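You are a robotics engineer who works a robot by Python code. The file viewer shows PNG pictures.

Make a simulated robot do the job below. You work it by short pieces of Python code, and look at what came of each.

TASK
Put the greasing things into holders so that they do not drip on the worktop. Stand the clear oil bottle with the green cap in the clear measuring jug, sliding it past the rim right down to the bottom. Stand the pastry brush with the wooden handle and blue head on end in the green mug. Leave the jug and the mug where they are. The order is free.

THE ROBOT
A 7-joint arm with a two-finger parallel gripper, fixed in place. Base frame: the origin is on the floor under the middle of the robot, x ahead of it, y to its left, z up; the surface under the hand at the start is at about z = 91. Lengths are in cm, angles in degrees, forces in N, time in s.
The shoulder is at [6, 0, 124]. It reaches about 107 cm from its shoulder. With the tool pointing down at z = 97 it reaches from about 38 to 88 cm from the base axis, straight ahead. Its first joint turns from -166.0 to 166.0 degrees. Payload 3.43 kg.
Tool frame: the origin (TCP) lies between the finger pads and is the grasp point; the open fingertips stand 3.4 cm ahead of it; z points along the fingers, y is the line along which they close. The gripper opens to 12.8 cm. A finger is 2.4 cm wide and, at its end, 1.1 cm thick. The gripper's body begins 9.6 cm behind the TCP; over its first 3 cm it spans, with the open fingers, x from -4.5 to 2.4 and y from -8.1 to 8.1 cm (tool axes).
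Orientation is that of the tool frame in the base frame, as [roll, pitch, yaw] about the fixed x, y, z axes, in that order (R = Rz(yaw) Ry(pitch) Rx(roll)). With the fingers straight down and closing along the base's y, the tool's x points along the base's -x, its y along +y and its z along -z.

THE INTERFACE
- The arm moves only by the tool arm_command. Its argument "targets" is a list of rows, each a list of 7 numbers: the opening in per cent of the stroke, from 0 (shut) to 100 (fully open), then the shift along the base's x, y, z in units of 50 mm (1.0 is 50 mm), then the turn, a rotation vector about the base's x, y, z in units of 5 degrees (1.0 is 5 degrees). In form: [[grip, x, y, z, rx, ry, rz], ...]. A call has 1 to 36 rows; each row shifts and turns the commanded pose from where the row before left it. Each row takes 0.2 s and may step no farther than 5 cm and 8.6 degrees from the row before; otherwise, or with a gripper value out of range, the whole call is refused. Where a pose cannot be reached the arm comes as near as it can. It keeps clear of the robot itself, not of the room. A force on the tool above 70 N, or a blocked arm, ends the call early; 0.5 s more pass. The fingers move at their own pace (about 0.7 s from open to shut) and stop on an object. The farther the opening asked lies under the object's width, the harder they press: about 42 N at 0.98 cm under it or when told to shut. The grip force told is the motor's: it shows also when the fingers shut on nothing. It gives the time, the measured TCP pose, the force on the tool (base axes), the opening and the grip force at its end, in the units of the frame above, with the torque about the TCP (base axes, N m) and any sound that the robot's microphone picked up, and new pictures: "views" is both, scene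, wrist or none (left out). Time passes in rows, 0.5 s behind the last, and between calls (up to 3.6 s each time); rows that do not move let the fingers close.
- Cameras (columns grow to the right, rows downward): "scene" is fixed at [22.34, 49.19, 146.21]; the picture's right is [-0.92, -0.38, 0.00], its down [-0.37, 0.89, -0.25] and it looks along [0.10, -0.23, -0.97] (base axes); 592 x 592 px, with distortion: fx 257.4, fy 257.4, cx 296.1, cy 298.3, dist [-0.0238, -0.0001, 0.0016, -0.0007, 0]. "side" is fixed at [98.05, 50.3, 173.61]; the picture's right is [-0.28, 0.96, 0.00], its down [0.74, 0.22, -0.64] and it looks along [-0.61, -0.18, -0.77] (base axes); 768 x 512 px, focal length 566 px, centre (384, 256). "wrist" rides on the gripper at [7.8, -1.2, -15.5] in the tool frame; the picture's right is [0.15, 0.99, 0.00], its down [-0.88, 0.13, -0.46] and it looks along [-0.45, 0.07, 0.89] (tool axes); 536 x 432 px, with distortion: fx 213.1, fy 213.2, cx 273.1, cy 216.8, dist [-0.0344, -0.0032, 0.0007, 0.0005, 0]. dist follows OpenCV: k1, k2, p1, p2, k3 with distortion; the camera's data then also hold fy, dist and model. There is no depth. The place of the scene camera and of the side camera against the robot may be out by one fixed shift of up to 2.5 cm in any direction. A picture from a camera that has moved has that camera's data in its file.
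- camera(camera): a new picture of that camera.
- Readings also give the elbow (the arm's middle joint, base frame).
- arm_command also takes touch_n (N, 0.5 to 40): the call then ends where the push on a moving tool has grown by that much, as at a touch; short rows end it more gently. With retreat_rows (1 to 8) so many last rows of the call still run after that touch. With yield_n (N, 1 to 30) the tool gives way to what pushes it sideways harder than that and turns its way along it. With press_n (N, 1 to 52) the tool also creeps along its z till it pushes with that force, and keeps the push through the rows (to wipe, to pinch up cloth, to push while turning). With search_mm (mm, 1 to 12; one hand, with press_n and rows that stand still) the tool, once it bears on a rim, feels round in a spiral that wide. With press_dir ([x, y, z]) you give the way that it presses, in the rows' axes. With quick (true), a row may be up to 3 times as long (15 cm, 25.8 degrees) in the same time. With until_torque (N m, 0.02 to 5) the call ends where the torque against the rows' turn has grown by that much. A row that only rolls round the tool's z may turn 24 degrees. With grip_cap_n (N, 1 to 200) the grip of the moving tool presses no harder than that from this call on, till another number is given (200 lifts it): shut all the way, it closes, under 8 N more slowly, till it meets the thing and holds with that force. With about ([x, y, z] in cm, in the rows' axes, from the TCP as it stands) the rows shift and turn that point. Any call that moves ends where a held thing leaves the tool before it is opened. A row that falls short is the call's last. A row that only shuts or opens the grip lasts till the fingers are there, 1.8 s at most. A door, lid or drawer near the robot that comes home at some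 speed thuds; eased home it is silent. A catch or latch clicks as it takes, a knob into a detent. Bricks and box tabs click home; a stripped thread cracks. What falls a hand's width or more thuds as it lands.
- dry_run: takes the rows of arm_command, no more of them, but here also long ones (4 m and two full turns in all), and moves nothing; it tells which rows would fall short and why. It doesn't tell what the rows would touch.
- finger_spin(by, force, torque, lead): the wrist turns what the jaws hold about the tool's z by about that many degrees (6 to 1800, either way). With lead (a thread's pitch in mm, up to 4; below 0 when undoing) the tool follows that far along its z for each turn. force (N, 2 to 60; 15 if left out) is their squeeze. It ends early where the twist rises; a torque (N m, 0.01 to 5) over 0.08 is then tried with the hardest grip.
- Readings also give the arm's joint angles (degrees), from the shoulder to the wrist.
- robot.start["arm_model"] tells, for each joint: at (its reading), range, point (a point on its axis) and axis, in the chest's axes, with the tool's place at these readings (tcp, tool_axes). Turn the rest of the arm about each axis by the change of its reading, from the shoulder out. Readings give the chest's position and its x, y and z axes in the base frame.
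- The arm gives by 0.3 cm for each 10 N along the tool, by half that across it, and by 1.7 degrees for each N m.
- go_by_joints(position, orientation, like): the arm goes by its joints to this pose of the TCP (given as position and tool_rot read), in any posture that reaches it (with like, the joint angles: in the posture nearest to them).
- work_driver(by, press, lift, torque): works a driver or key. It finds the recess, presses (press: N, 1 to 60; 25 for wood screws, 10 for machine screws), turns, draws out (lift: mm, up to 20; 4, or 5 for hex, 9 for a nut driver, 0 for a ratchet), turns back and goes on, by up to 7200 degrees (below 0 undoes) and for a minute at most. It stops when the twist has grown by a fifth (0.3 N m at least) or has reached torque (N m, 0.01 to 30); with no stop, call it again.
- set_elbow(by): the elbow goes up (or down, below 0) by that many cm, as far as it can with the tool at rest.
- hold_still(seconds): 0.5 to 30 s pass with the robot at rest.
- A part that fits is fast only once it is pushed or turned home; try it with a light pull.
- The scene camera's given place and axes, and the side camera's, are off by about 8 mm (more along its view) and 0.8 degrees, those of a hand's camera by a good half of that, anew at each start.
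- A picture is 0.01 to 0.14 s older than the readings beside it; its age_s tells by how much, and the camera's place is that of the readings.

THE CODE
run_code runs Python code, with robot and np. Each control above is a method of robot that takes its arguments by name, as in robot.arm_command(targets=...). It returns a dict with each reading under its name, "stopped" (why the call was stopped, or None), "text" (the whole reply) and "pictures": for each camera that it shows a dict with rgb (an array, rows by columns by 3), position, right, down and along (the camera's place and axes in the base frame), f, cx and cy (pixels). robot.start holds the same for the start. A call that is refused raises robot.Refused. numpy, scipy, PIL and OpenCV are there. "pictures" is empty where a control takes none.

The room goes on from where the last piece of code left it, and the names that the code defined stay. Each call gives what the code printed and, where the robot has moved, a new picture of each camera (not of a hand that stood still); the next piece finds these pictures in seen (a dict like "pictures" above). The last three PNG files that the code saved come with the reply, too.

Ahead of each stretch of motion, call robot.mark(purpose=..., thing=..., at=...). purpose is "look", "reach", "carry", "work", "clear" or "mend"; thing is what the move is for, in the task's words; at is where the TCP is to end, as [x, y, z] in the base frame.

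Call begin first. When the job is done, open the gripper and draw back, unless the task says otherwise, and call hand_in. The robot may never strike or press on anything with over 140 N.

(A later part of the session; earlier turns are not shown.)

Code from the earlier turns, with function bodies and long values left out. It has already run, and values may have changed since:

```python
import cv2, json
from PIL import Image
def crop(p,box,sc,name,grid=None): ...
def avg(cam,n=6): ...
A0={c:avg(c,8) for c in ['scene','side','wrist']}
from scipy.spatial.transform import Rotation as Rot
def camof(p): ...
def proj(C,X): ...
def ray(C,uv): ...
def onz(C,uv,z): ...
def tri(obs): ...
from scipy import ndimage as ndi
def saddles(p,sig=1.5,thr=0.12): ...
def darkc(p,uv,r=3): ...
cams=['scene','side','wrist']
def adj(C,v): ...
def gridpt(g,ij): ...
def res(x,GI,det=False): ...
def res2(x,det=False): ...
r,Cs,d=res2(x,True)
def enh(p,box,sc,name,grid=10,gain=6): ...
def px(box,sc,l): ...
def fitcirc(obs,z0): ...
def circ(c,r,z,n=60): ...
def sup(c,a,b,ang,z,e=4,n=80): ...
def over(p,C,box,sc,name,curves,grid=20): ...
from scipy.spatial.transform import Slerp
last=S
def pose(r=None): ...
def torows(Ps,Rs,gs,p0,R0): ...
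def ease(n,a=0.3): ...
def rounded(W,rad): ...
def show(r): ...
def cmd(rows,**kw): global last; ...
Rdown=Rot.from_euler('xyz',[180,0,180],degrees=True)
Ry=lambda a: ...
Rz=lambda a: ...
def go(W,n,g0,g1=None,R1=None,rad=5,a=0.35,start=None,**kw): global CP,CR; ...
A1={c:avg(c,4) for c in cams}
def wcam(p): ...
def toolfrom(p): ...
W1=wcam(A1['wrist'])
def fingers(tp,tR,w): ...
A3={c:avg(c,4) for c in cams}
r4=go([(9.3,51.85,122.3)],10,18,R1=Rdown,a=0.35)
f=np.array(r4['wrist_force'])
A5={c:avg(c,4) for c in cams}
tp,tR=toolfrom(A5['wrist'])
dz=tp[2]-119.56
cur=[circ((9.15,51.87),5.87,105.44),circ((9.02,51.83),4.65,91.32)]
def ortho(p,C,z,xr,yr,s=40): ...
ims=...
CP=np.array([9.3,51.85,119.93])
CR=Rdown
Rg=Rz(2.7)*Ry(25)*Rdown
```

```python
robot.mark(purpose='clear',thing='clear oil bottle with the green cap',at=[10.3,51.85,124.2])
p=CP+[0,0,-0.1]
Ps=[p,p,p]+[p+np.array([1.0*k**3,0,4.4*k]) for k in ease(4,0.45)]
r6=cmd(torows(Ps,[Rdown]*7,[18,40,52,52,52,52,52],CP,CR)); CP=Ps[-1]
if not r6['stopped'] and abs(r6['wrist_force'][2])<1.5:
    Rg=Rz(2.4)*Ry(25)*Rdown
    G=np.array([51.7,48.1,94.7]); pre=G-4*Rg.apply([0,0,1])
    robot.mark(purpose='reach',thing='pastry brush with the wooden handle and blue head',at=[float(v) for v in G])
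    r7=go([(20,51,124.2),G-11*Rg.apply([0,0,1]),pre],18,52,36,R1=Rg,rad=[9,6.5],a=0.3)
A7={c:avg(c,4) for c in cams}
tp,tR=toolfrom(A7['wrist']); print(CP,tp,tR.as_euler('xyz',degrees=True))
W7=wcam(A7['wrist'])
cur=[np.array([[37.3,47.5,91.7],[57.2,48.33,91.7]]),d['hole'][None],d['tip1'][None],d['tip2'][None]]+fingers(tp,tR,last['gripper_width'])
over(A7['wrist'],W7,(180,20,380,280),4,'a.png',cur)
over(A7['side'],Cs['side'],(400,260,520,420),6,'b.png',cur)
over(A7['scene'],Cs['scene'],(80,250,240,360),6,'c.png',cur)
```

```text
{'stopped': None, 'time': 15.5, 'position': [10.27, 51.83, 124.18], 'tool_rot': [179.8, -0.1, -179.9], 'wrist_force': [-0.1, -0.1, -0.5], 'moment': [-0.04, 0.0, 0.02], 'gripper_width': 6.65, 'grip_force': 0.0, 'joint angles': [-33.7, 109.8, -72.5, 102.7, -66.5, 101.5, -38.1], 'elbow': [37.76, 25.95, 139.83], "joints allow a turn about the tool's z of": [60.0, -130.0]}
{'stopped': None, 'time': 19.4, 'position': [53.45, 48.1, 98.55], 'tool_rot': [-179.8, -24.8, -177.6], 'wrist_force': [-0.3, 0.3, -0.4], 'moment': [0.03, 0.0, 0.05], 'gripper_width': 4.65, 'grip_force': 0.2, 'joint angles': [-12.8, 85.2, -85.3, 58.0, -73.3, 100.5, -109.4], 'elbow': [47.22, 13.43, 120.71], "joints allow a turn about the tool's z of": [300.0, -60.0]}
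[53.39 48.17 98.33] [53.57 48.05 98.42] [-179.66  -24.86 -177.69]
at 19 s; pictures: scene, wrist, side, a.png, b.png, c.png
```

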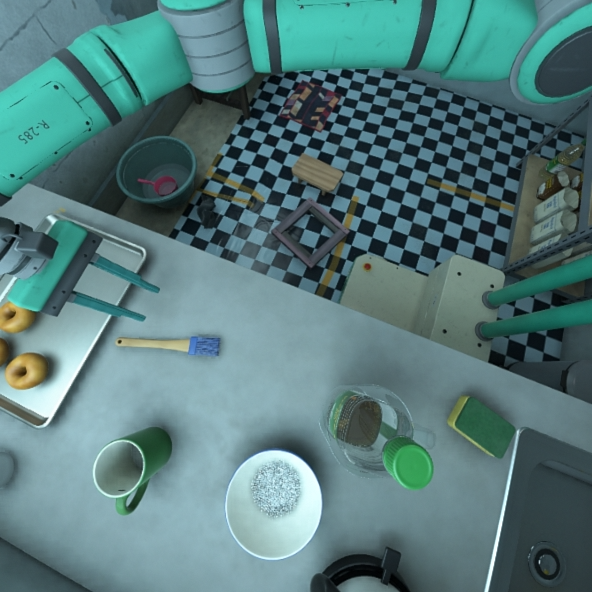

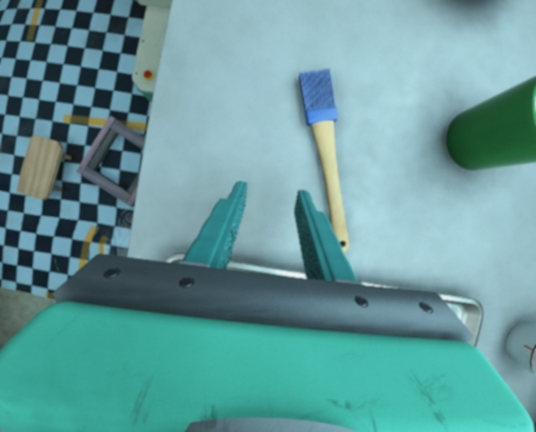

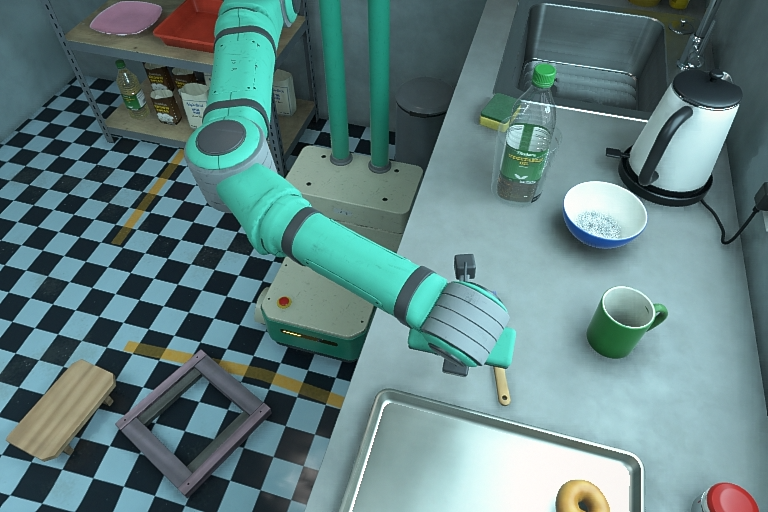

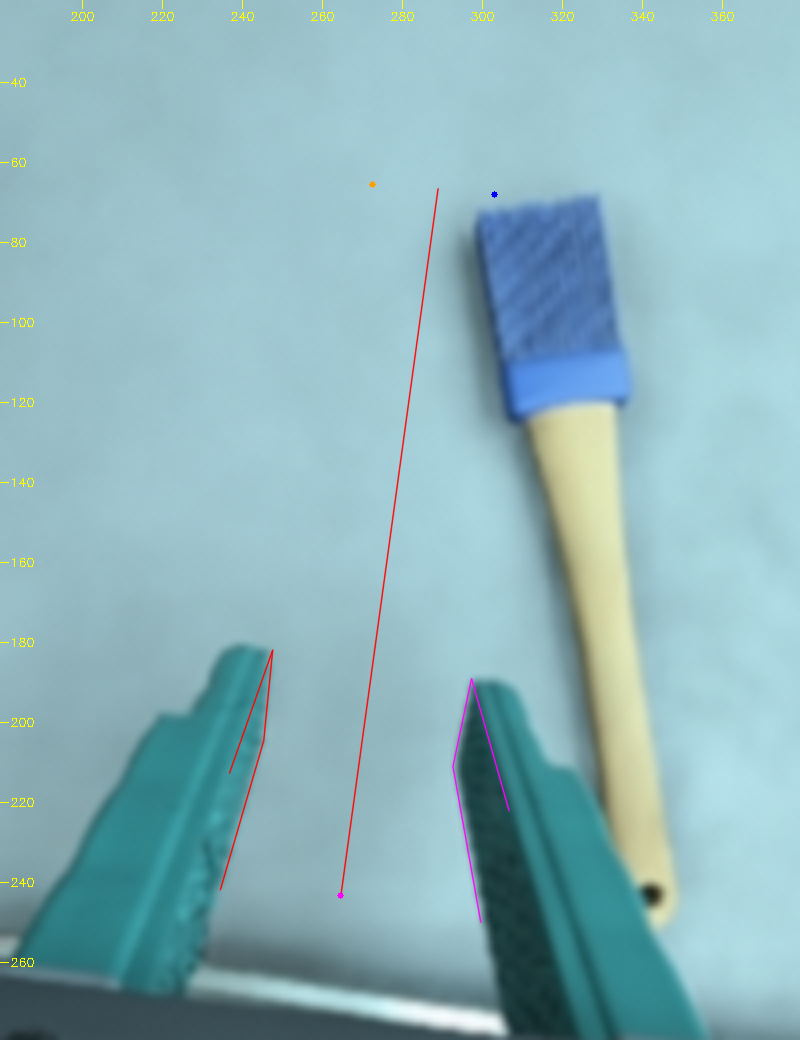

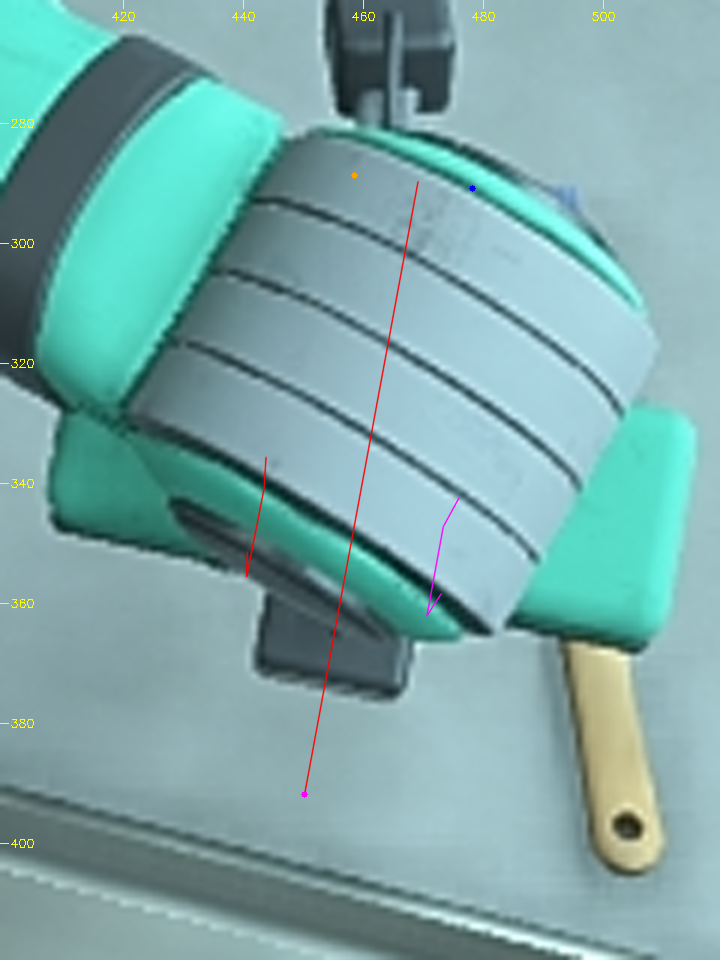

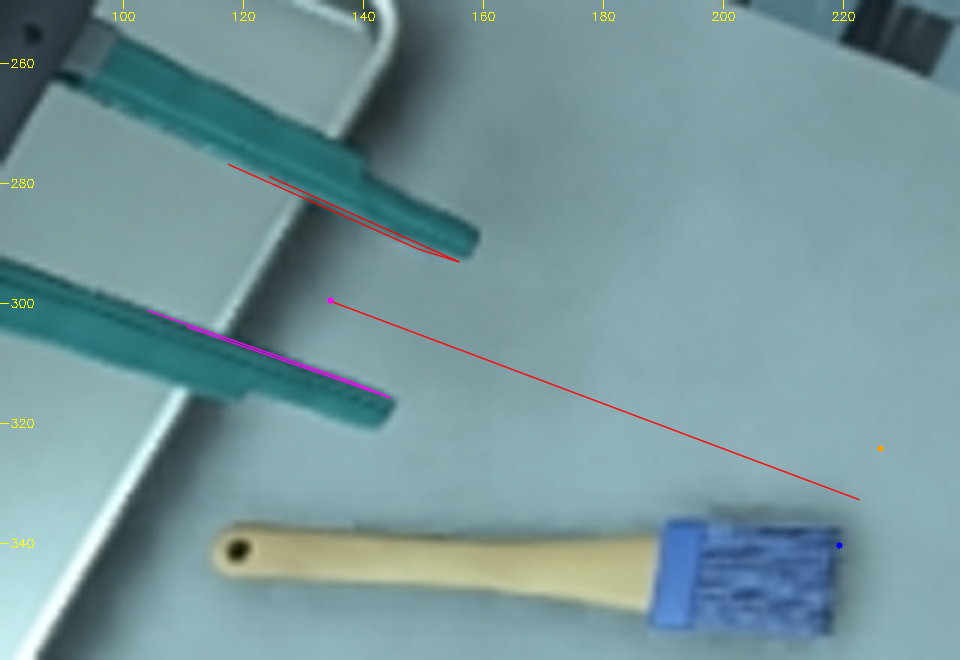

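```python
print(r7['text'])
A8={c:avg(c,4) for c in cams}
for c in cams: print(c,np.abs(ndi.gaussian_filter((A8[c]['rgbf']-A7[c]['rgbf']).mean(2),1)).max())
W8=wcam(A8['wrist'])
hs=darkc(A8['scene'],px((80,250),6,[(238,550)])[0],2); hi=darkc(A8['side'],px((400,260),6,[(628,826)])[0],4); hw=darkc(A8['wrist'],px((180,20),4,[(651,895)])[0],4)
hole=tri([(Cs['scene'],hs),(Cs['side'],hi),(W8,hw)]); print('hole',hole)
for n,a,b in(('t1',(839,527),(478,211)),('t2',(831,635),(598,196)),('f1',(668,520),(512,414)),('f2',(653,628),(630,396))):
    print(n,tri([(Cs['scene'],px((80,250),6,[a])[0]),(W8,px((180,20),4,[b])[0])]))
ims=[ortho(p,C,91.7,(35,62),(47.5,58.5)) for p,C in((A8['scene'],Cs['scene']),(A8['wrist'],W8))]
Image.fromarray(np.vstack(ims)).save('a.png')
df=lambda a,b: np.clip(128+2*(a['rgbf']/a['rgbf'][450:,400:].mean()-b['rgbf']/b['rgbf'][450:,400:].mean())*128,0,255).astype(np.uint8)
Image.fromarray(df(A8['side'],A0['side'])).save('b.png')
```

```text
time: 19.4
position: [53.45, 48.1, 98.55]
tool_rot: [-179.8, -24.8, -177.6]
wrist_force: [-0.3, 0.3, -0.4]
moment: [0.03, 0.0, 0.05]
gripper_width: 4.65
grip_force: 0.2
joint angles: [-12.8, 85.2, -85.3, 58.0, -73.3, 100.5, -109.4]
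elbow: [47.22, 13.43, 120.71]
joints allow a turn about the tool's z of: [300.0, -60.0]
chest position: [6.0, 0.05, 123.99]
chest axes: [[1.0, 0.0, 0.0], [0.0, 1.0, -0.0001], [0.0, 0.0001, 1.0]]
scene 0.9070680685675234
side 0.8157369421655035
wrist 14.986465839711387
hole (array([55.7 , 56.77, 91.72]), [array([-0.3, -0.7]), array([2.6, 0. ]), array([-2.7, -0.8])])
t1 (array([37.56, 48.65, 91.49]), [array([-0.2,  0.4]), array([-0.7, -0.2])])
t2 (array([36.28, 51.93, 91.37]), [array([-0.3,  0.5]), array([-1. , -0.3])])
f1 (array([42.96, 50.62, 91.43]), [array([-0.3,  0.4]), array([-0.8, -0.2])])
f2 (array([41.75, 53.9 , 91.43]), [array([-0.2,  0.3]), array([-0.5, -0.2])])
at 19 s; pictures: a.png, b.png
```

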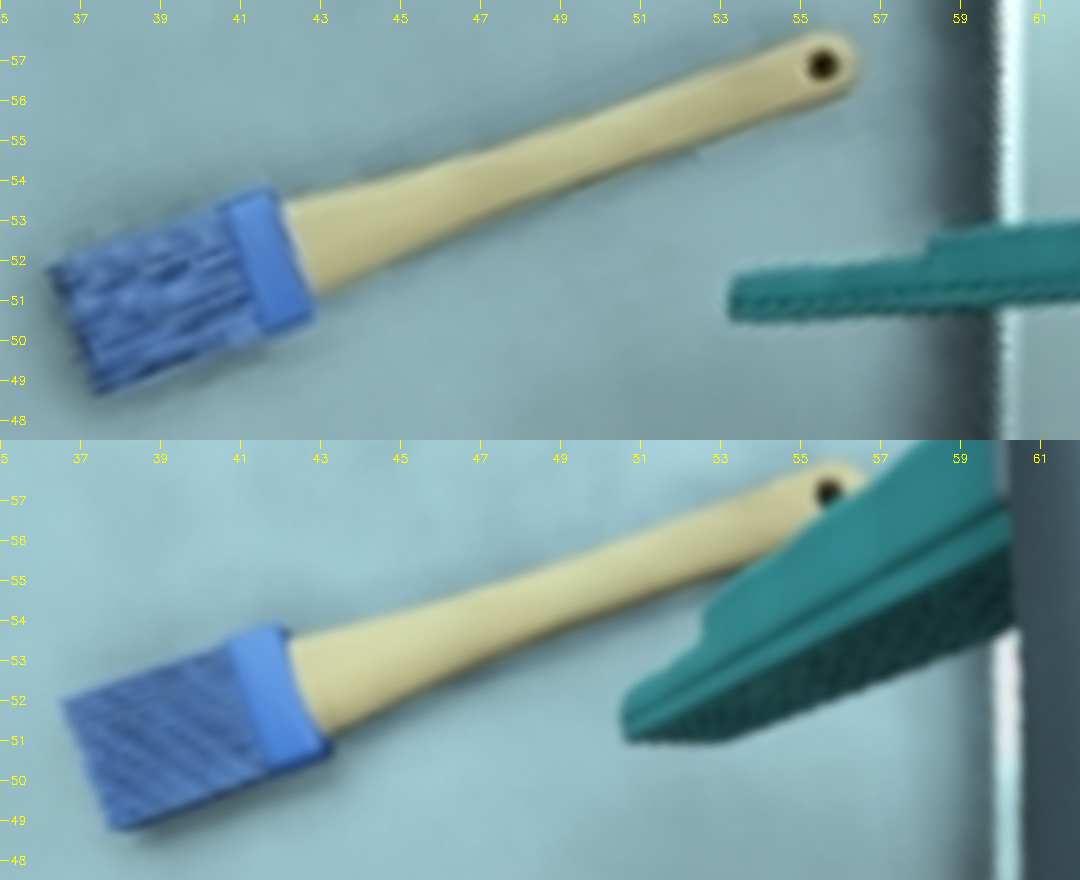

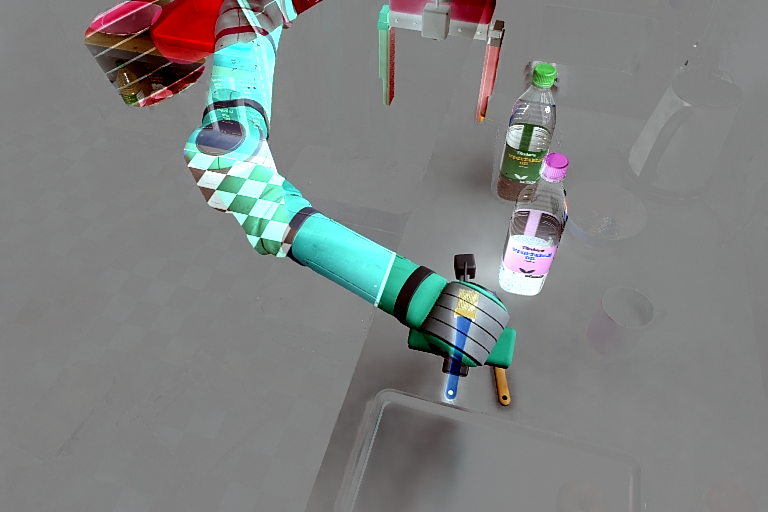

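```python
yb=19.6; ub=np.array([np.cos(np.radians(yb)),np.sin(np.radians(yb)),0])
Rg=Rz(yb)*Ry(25)*Rdown
G=np.array([49.9,55.0,94.7])+0.65*ub
robot.mark(purpose='reach',thing='pastry brush with the wooden handle and blue head',at=[float(v) for v in G])
r9=go([G+[0,0,3.4],G+[0,0,1.2]],7,36,R1=Rg,rad=2.2,a=0.4)
avg('wrist',2)
A9={c:avg(c,4) for c in cams}
tp,tR=toolfrom(A9['wrist']); print(CP,tp,tR.as_euler('xyz',degrees=True))
W9=wcam(A9['wrist'])
mid=np.array([tp[0],tp[1],91.7])
cur=[np.array([mid-14*ub,mid+6*ub])]+fingers(tp,tR,last['gripper_width'])
over(A9['wrist'],W9,(180,20,380,280),4,'a.png',cur)
over(A9['scene'],Cs['scene'],(80,290,240,400),6,'c.png',cur)
```

```text
{'stopped': None, 'time': 21.3, 'position': [50.56, 55.11, 95.86], 'tool_rot': [179.9, -24.8, -160.7], 'wrist_force': [0.4, -0.7, -0.1], 'moment': [0.04, -0.04, -0.05], 'gripper_width': 4.65, 'grip_force': 0.2, 'joint angles': [-29.0, 85.2, -87.5, 38.4, -76.2, 104.1, -130.0], 'elbow': [41.99, 24.74, 120.48], "joints allow a turn about the tool's z of": [310.0, -40.0]}
[50.51 55.22 95.9 ] [50.54 55.35 96.02] [ 179.99  -24.83 -160.62]
at 21 s; pictures: scene, wrist, side, a.png, c.png
```

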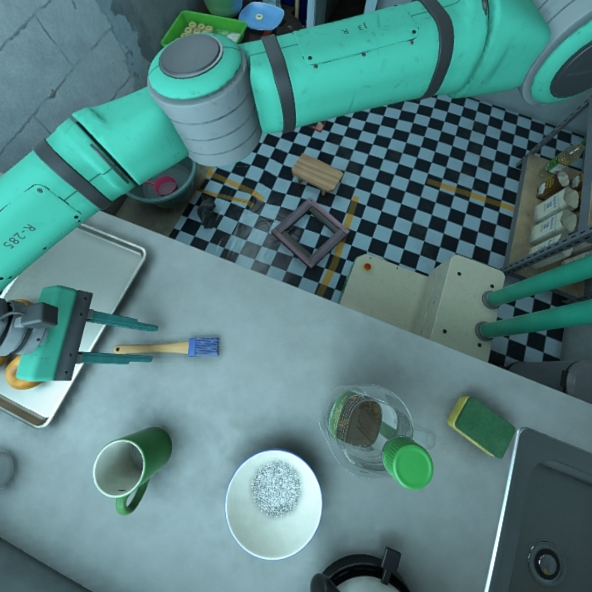

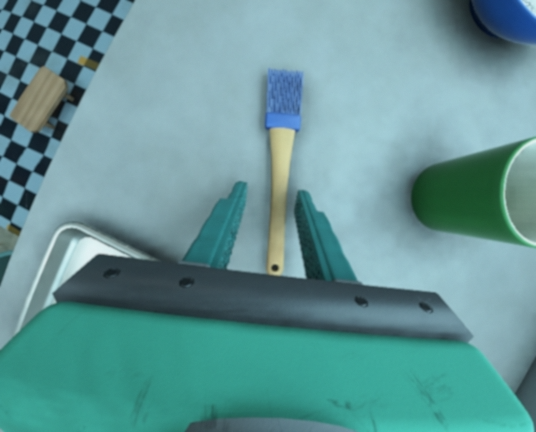

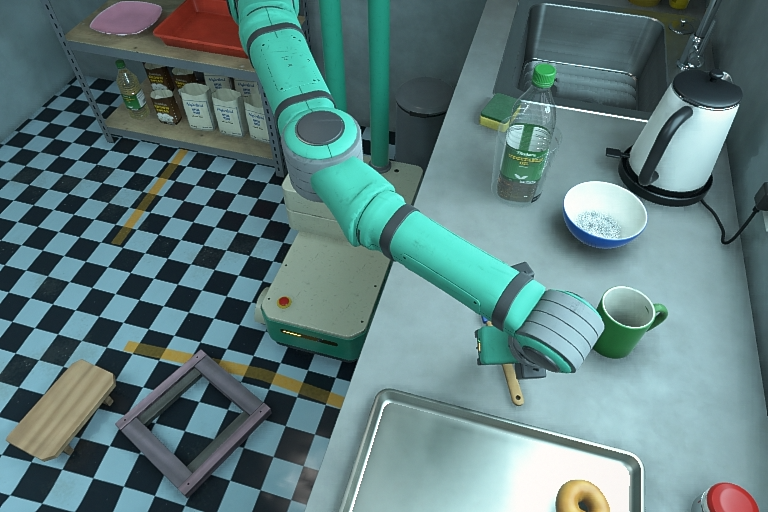

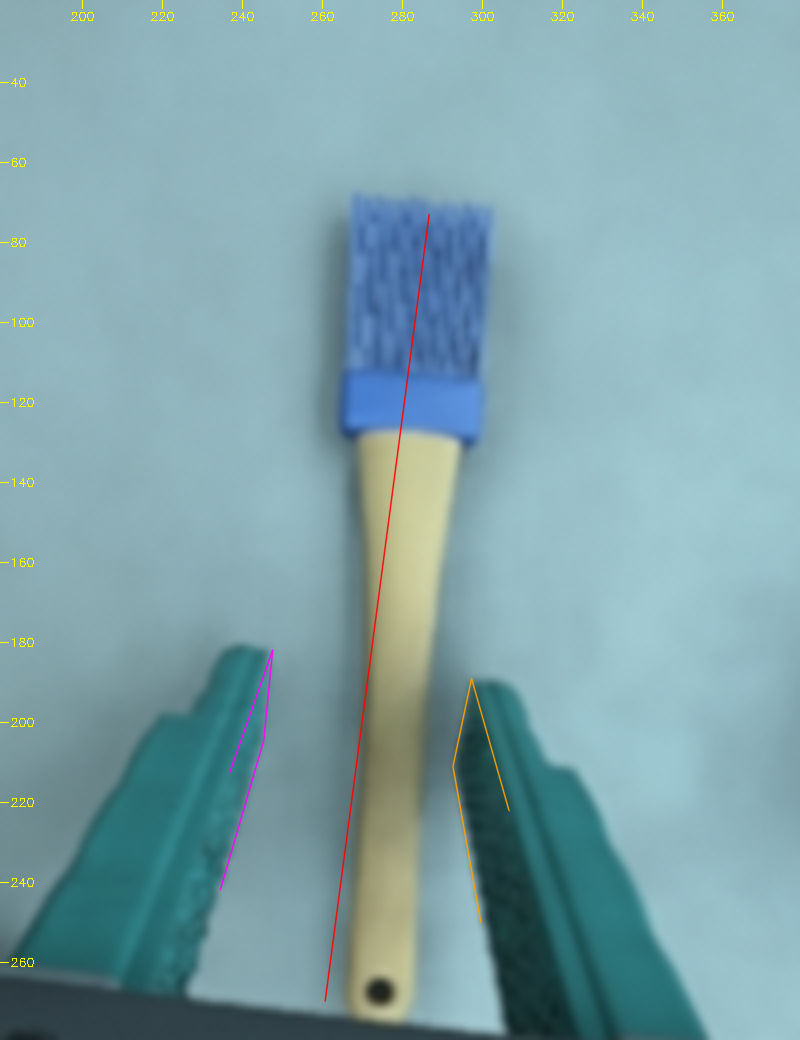

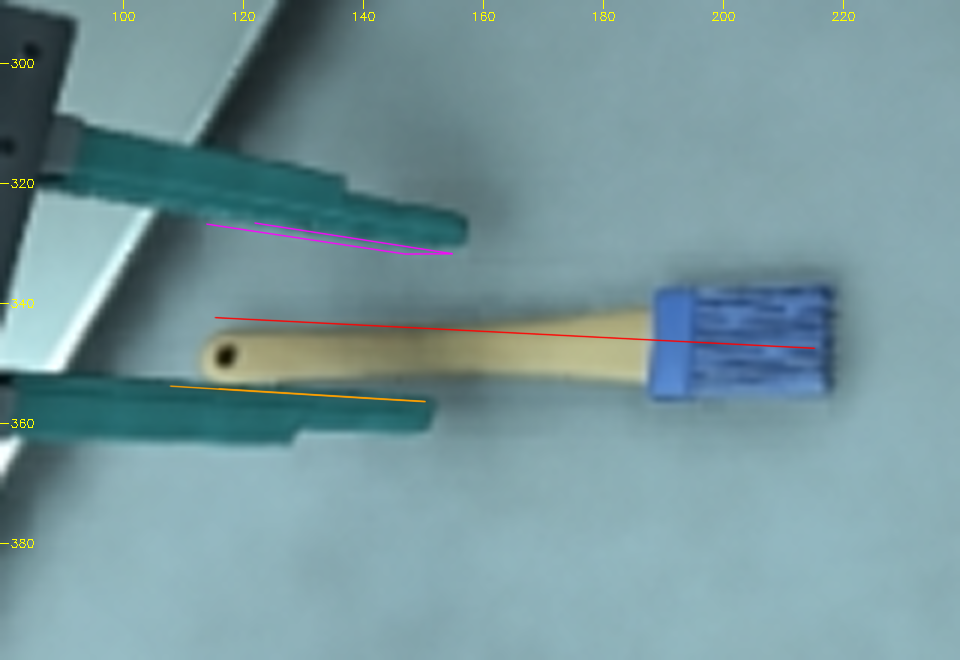

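```python
def brushpose(p,C,z=91.7):
    xr,yr,s=(33,58.3),(46,64),20
    xs=np.arange(xr[0],xr[1],1/s); ys=np.arange(yr[0],yr[1],1/s); X,Y=np.meshgrid(xs,ys)
    uv=proj(C,np.c_[X.ravel(),Y.ravel(),np.full(X.size,z)]).astype(np.float32).reshape(*X.shape,2)
    im=cv2.remap(p['rgb'],uv[...,0],uv[...,1],cv2.INTER_LINEAR).astype(float)
    wood=(im[...,0]-im[...,2]>0)&(im[...,0]>60); blue=(im[...,2]-im[...,1]>30)
    m=ndi.binary_closing(wood|blue,iterations=4); lab,n=ndi.label(m); m=lab==1+np.argmax(ndi.sum(m,lab,range(1,n+1))); m=ndi.binary_fill_holes(m)
    Q=np.c_[X[m],Y[m]]; c=Q.mean(0); u=np.linalg.svd(Q-c,full_matrices=False)[2][0]; u*=np.sign(u[0]); t=(Q-c)@u
    return c+u*np.percentile(t,0.2),np.degrees(np.arctan2(u[1],u[0])),np.ptp(t)
print(brushpose(A9['wrist'],W9),brushpose(A9['scene'],Cs['scene']))
r=robot.hold_still(seconds=0.5); show(r)
A10={c:avg(c,4) for c in cams}; W10=wcam(A10['wrist'])
print(brushpose(A10['wrist'],W10),brushpose(A10['scene'],Cs['scene']))
for A in (A9,A10): print(darkc(A['scene'],(117.2,348.7),2),darkc(A['wrist'],(274.5,267.5),5))
```

```text
(array([37.19, 50.42]), np.float64(23.976338957528863), np.float64(20.819776818686062)) (array([37.12, 50.25]), np.float64(24.104503188876407), np.float64(20.65365613159466))
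{'stopped': None, 'time': 21.8, 'position': [50.56, 55.11, 95.88], 'tool_rot': [179.9, -24.8, -160.7], 'wrist_force': [0.4, 0.1, 0.1], 'mean force': [0.16, 0.33, 0.24], 'moment': [0.03, -0.03, 0.04], 'gripper_width': 4.65, 'grip_force': 0.2, 'joint angles': [-29.0, 85.2, -87.5, 38.5, -76.2, 104.1, -129.9], 'elbow': [42.03, 24.6, 120.61]}
(array([37.16, 50.45]), np.float64(23.980783945126465), np.float64(20.84517242228)) (array([37.11, 50.25]), np.float64(24.083901373308095), np.float64(20.669744327598163))
[117.17 348.9 ] [274.45 267.46]
[117.17 348.9 ] [275.04 267.26]
at 22 s; pictures: scene, wrist, side
```

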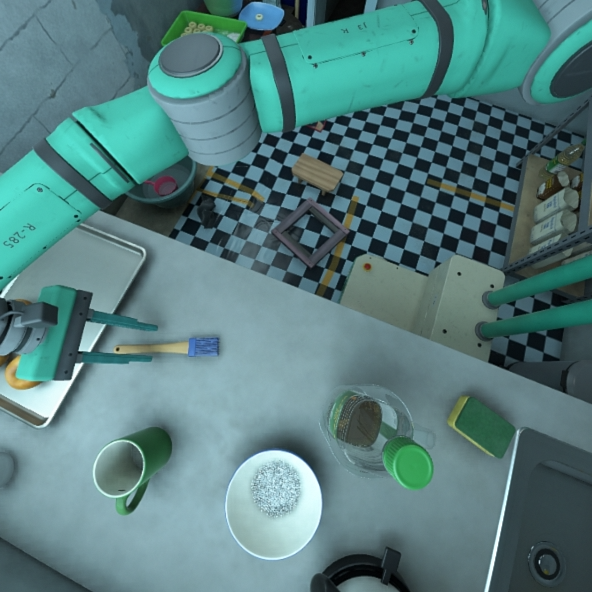

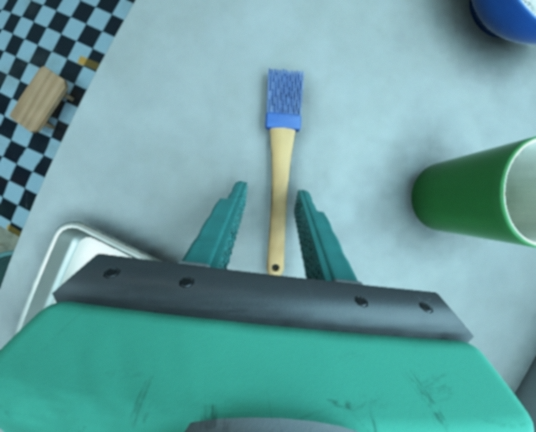

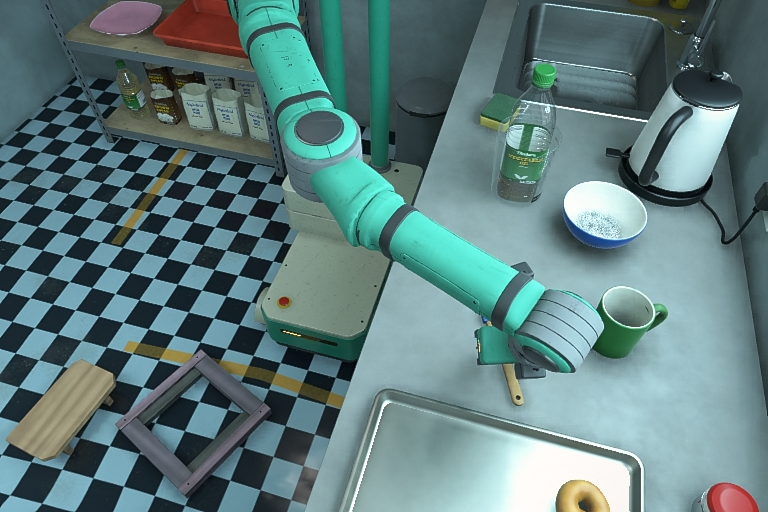

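```python
yb=24.0; ub=np.array([np.cos(np.radians(yb)),np.sin(np.radians(yb)),0])
Rg=Rz(yb)*Ry(25)*Rdown
G=np.array([37.17,50.42,94.7])+14.2*ub
robot.mark(purpose='reach',thing='pastry brush with the wooden handle and blue head',at=[float(v) for v in G])
us=[0.3,0.7,0.95]+[1]*6; zs=[95.8,95.6,95.3,95.05,94.85,94.7,94.55,94.4,94.25]
sl=Slerp([0,1],Rot.concatenate([CR,Rg]))
Ps=[np.r_[(CP+(G-CP)*k)[:2],z] for k,z in zip(us,zs)]
r10=cmd(torows(Ps,[sl(k) for k in us],[36,36,34]+[30]*6,CP,CR),touch_n=3)
avg('wrist',1); A11={c:avg(c,3) for c in cams}; W11=wcam(A11['wrist'])
tp,tR=toolfrom(A11['wrist']); print(G,tp,tR.as_euler('xyz',degrees=True))
mid=np.array([tp[0],tp[1],91.7])
cur=[np.array([mid-14*ub,mid+6*ub])]+fingers(tp,tR,last['gripper_width'])
over(A11['wrist'],W11,(180,20,380,280),4,'a.png',cur)
over(A11['scene'],Cs['scene'],(80,290,240,400),6,'c.png',cur)
```

```text
{'stopped': "stopped in row 9: the force on the tool changed by as much as was asked; the commanded pose now lies on the row's line, as far along as the tool got", 'time': 24.1, 'position': [50.26, 56.1, 94.56], 'tool_rot': [179.8, -24.9, -155.9], 'wrist_force': [-0.8, -0.6, 0.8], 'moment': [0.0, -0.01, 0.03], 'gripper_width': 3.85, 'grip_force': 0.5, 'joint angles': [-33.3, 84.7, -88.4, 31.7, -77.4, 105.0, -137.3], 'elbow': [40.02, 26.91, 120.02], "joints allow a turn about the tool's z of": [310.0, -30.0], 'stopped in row 9': "the force on the tool changed by as much as was asked; the commanded pose now lies on the row's line, as far along as the tool got"}
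[50.14 56.2  94.7 ] [50.21 56.26 94.68] [ 179.93  -24.98 -156.09]
at 24 s; pictures: scene, wrist, side, a.png, c.png
```

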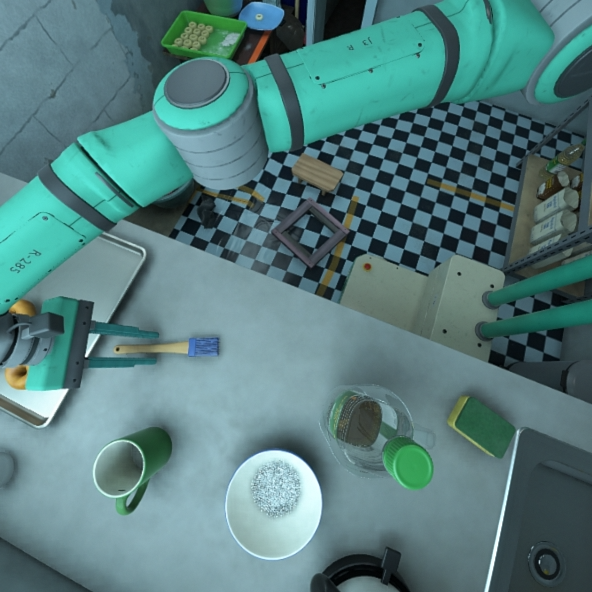

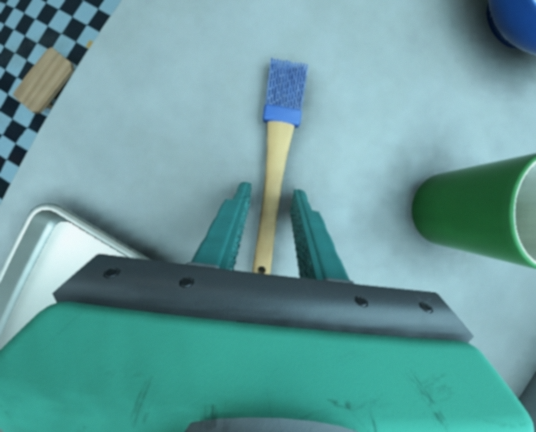

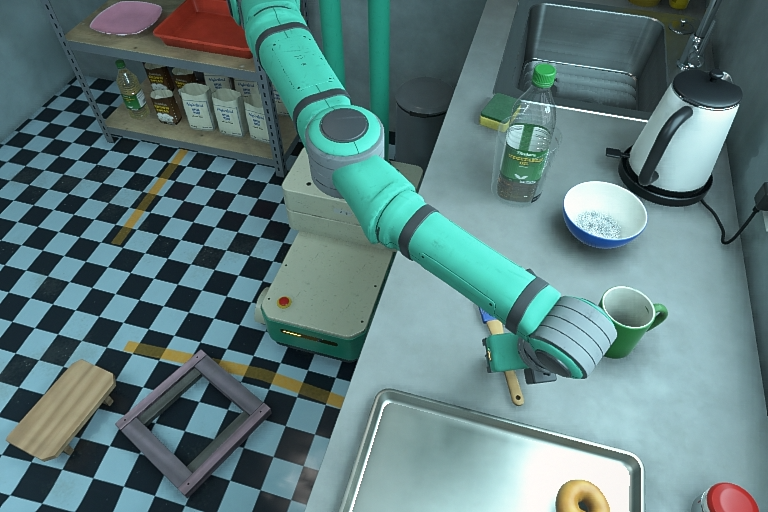

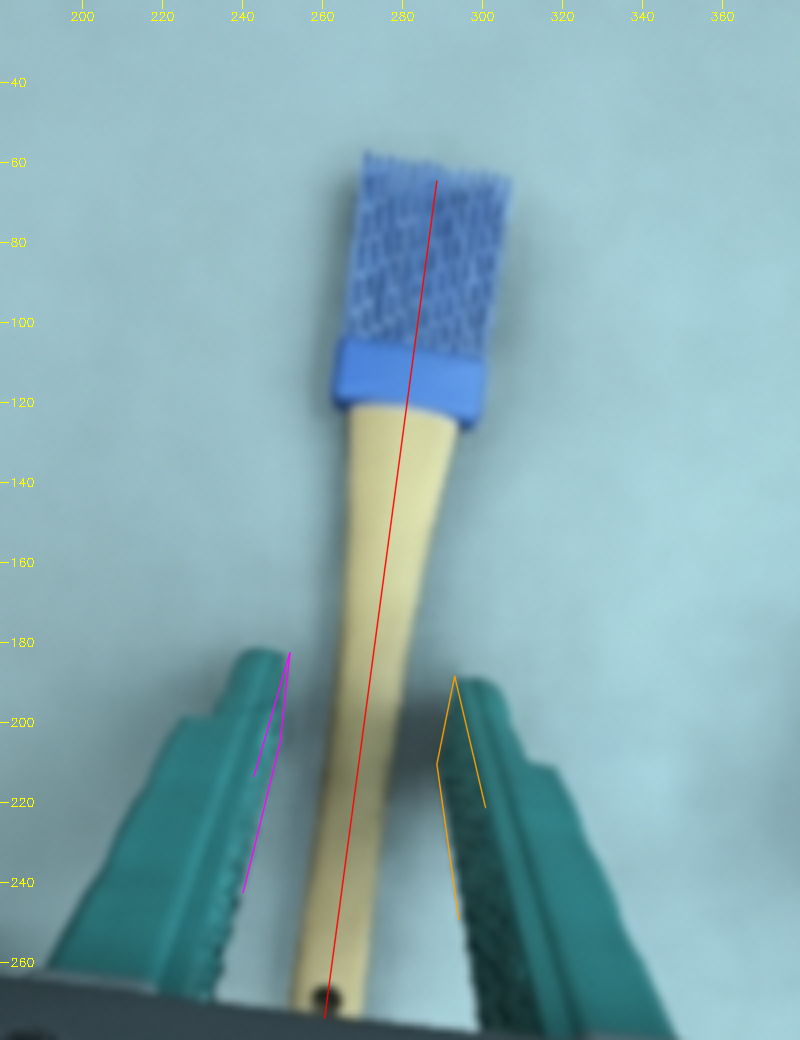

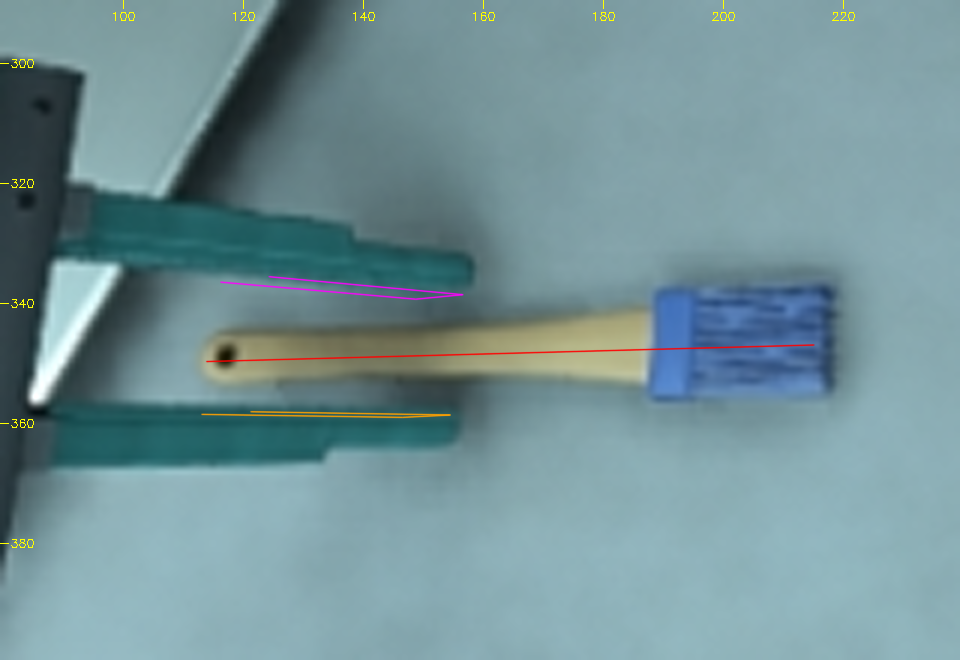

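```python
r11=cmd([[0,0,0,0.03/5,0,0,0],[0,0,0,0,0,0,0],[0,0,0,0,0,0,0]],grip_cap_n=28)
CP=np.array([50.14,56.2,94.68]); CR=Rg
avg('wrist',1); A12={c:avg(c,3) for c in cams}; W12=wcam(A12['wrist'])
tp,tR=toolfrom(A12['wrist']); print(G,tp,tR.as_euler('xyz',degrees=True))
print(brushpose(A12['wrist'],W12),brushpose(A12['scene'],Cs['scene']))
cur=[np.array([mid-14*ub,mid+6*ub])]+fingers(tp,tR,last['gripper_width'])
over(A12['wrist'],W12,(180,20,380,280),4,'a.png',cur)
over(A12['scene'],Cs['scene'],(80,290,240,400),6,'c.png',cur)
for yaw in(24,45):
    Rp=Rz(yaw)*Ry(25-76)*Rdown
    Ps=[(50,57,102),(41,70,118),(40,70,107),(35,65,113)]
    print(yaw,robot.dry_run(targets=torows(Ps,[Rg]+[Rp]*3,[0]*4,CP,CR))['text'])
```

```text
{'stopped': None, 'time': 25.6, 'position': [50.28, 56.1, 94.56], 'tool_rot': [180.0, -24.9, -155.9], 'wrist_force': [0.2, -0.4, 0.7], 'mean force': [-0.06, -0.46, 0.68], 'moment': [0.03, 0.0, 0.01], 'gripper_width': 1.57, 'grip_force': 25.7, 'joint angles': [-33.4, 84.8, -88.5, 31.4, -77.4, 105.0, -137.4], 'elbow': [39.83, 26.91, 120.18], "joints allow a turn about the tool's z of": [310.0, -30.0]}
[50.14 56.2  94.7 ] [50.31 56.17 94.72] [-179.97  -24.97 -156.11]
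(array([37.21, 50.34]), np.float64(24.25321231881705), np.float64(20.415334653523267)) (array([37.09, 50.31]), np.float64(23.266668171392457), np.float64(20.63333261275615))
24 every row is in reach
45 every row is in reach
at 26 s; pictures: scene, wrist, side, a.png, c.png
```

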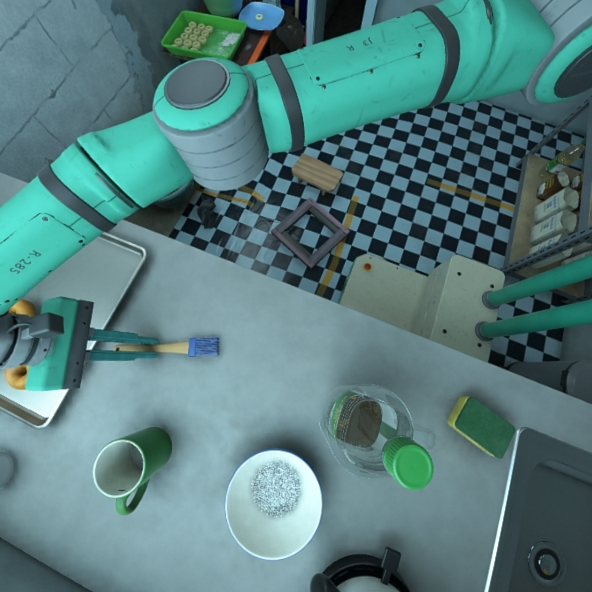

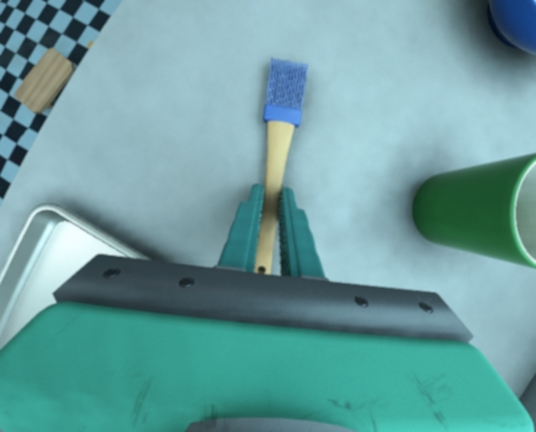

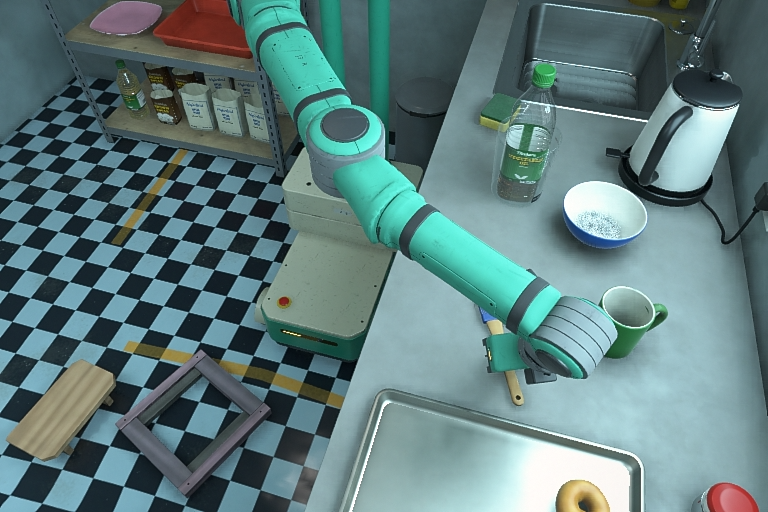

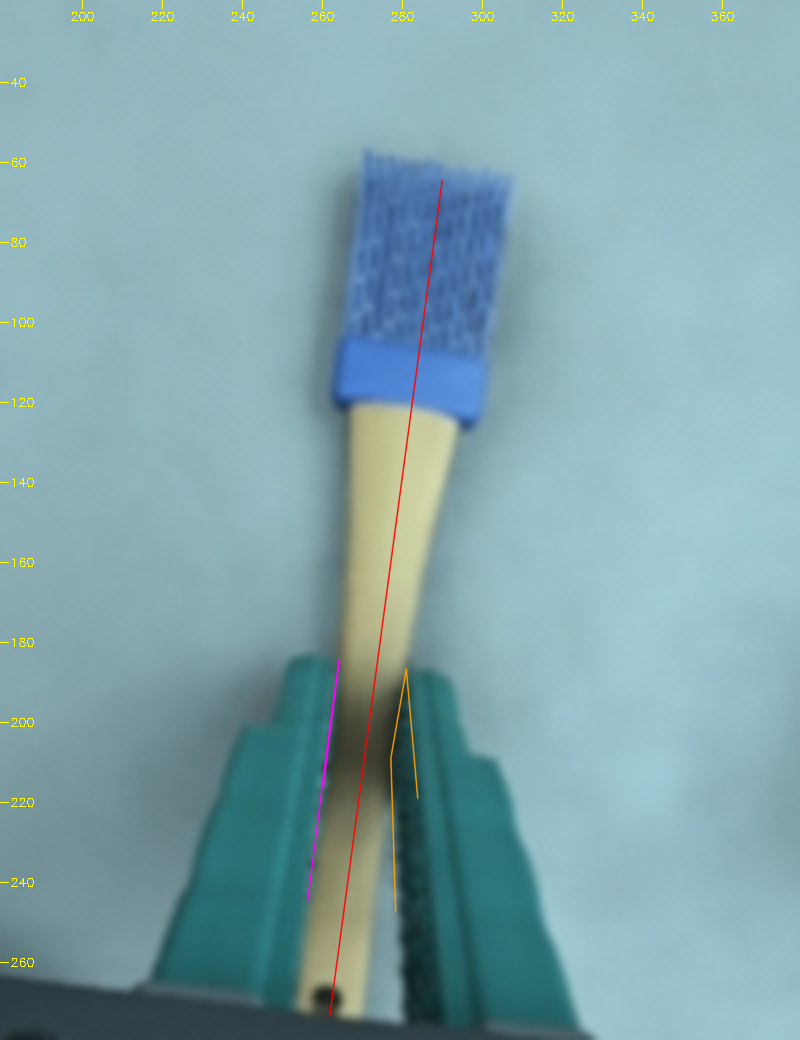

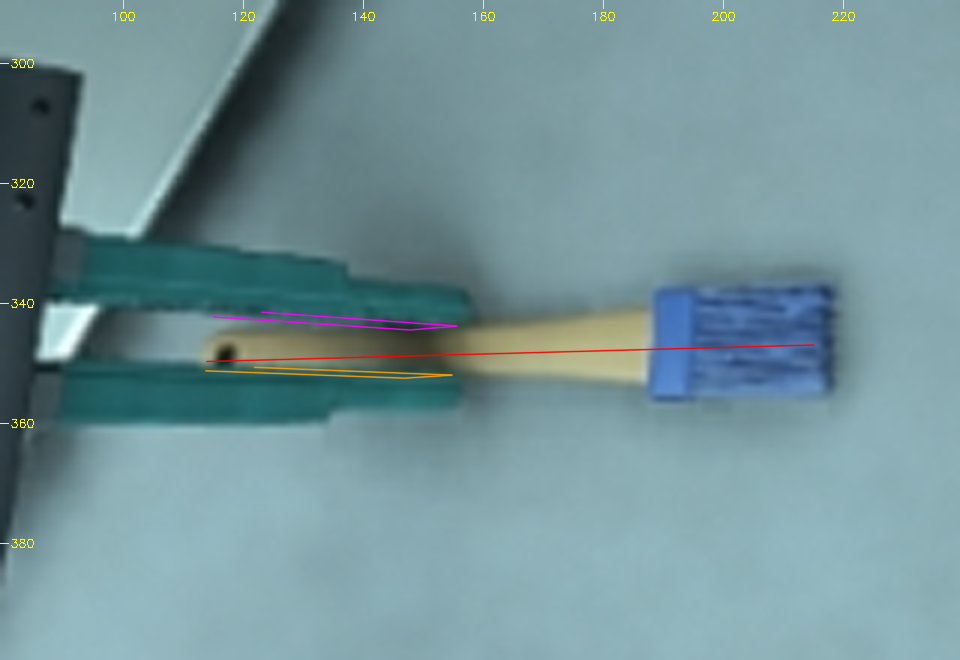

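```python
tipT=tR.inv().apply(np.array([37.15,50.35,91.42])-tp); axT=tR.inv().apply(ub); print(tipT,axT)
yaw=50; e=np.array([np.cos(np.radians(yaw)),np.sin(np.radians(yaw)),0]); mug=np.array([40.15,71.52,0])
Rp=Rz(yaw)*Ry(25-76)*Rdown
t0=CP+CR.apply(tipT); t1=mug+0.5*e+[0,0,102.2]
f,L=rounded([t0,t0+[0,0,13.8],t1+[0,0,3.6],t1],[10,3.6]); n=20; u=ease(n,0.3)
w=np.clip((u-0.02)/0.88,0,1); w=0.5*w+0.5*(3*w**2-2*w**3)
sl=Slerp([0,1],Rot.concatenate([CR,Rp])); Rs=[sl(k) for k in w]; Ts=f(u); Ps=[t-R.apply(tipT) for t,R in zip(Ts,Rs)]
rows=torows(Ps,Rs,[0]*n,CP,CR); a=np.array(rows)
print('max step',np.linalg.norm(a[:,1:4],axis=1).max()*5,np.linalg.norm(a[:,4:],axis=1).max()*5, Ps[-1])
dr=robot.dry_run(targets=rows); print(dr['text'])
if 'every row' in dr['text']:
    robot.mark(purpose='carry',thing='pastry brush with the wooden handle and blue head',at=[float(v) for v in Ps[-1]-[0,0,10.6]])
    r13=cmd(rows); CP,CR=Ps[-1],Rp
    avg('wrist',2); A13={c:avg(c,4) for c in cams}; W13=wcam(A13['wrist'])
    tp,tR=toolfrom(A13['wrist']); print(CP,tp,tR.as_euler('xyz',degrees=True))
    def brushcur(tp,tR):
        return [tp+tR.apply([tipT,tipT+20.8*axT]),tp+tR.apply([tipT+[0,-1.7,0],tipT+[0,1.7,0]])]
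    cur=brushcur(tp,tR)+[circ(mug,3.78,100.34),circ(mug,3.2,91.6)]
    over(A13['wrist'],W13,(180,0,400,280),4,'a.png',cur)
    over(A13['side'],Cs['side'],(560,170,720,370),5,'b.png',cur)
```

```text
[11.65  0.01  9.07] [-0.91  0.   -0.42]
max step 3.9057379016319214 8.073541907216317 [ 40.66  72.12 116.96]
every row is in reach
{'stopped': None, 'time': 29.8, 'position': [40.72, 71.94, 116.9], 'tool_rot': [179.7, 50.8, -130.2], 'wrist_force': [-0.4, -0.5, -0.3], 'moment': [0.01, 0.0, -0.01], 'gripper_width': 1.57, 'grip_force': 25.5, 'joint angles': [-24.4, 103.2, -92.0, 94.3, -126.4, 71.1, -101.8], 'elbow': [42.71, 21.03, 133.73], "joints allow a turn about the tool's z of": [310.0, -80.0]}
[ 40.66  72.12 116.96] [ 40.58  72.03 116.97] [ 179.71   50.9  -130.26]
at 30 s; pictures: scene, wrist, side, a.png, b.png
```

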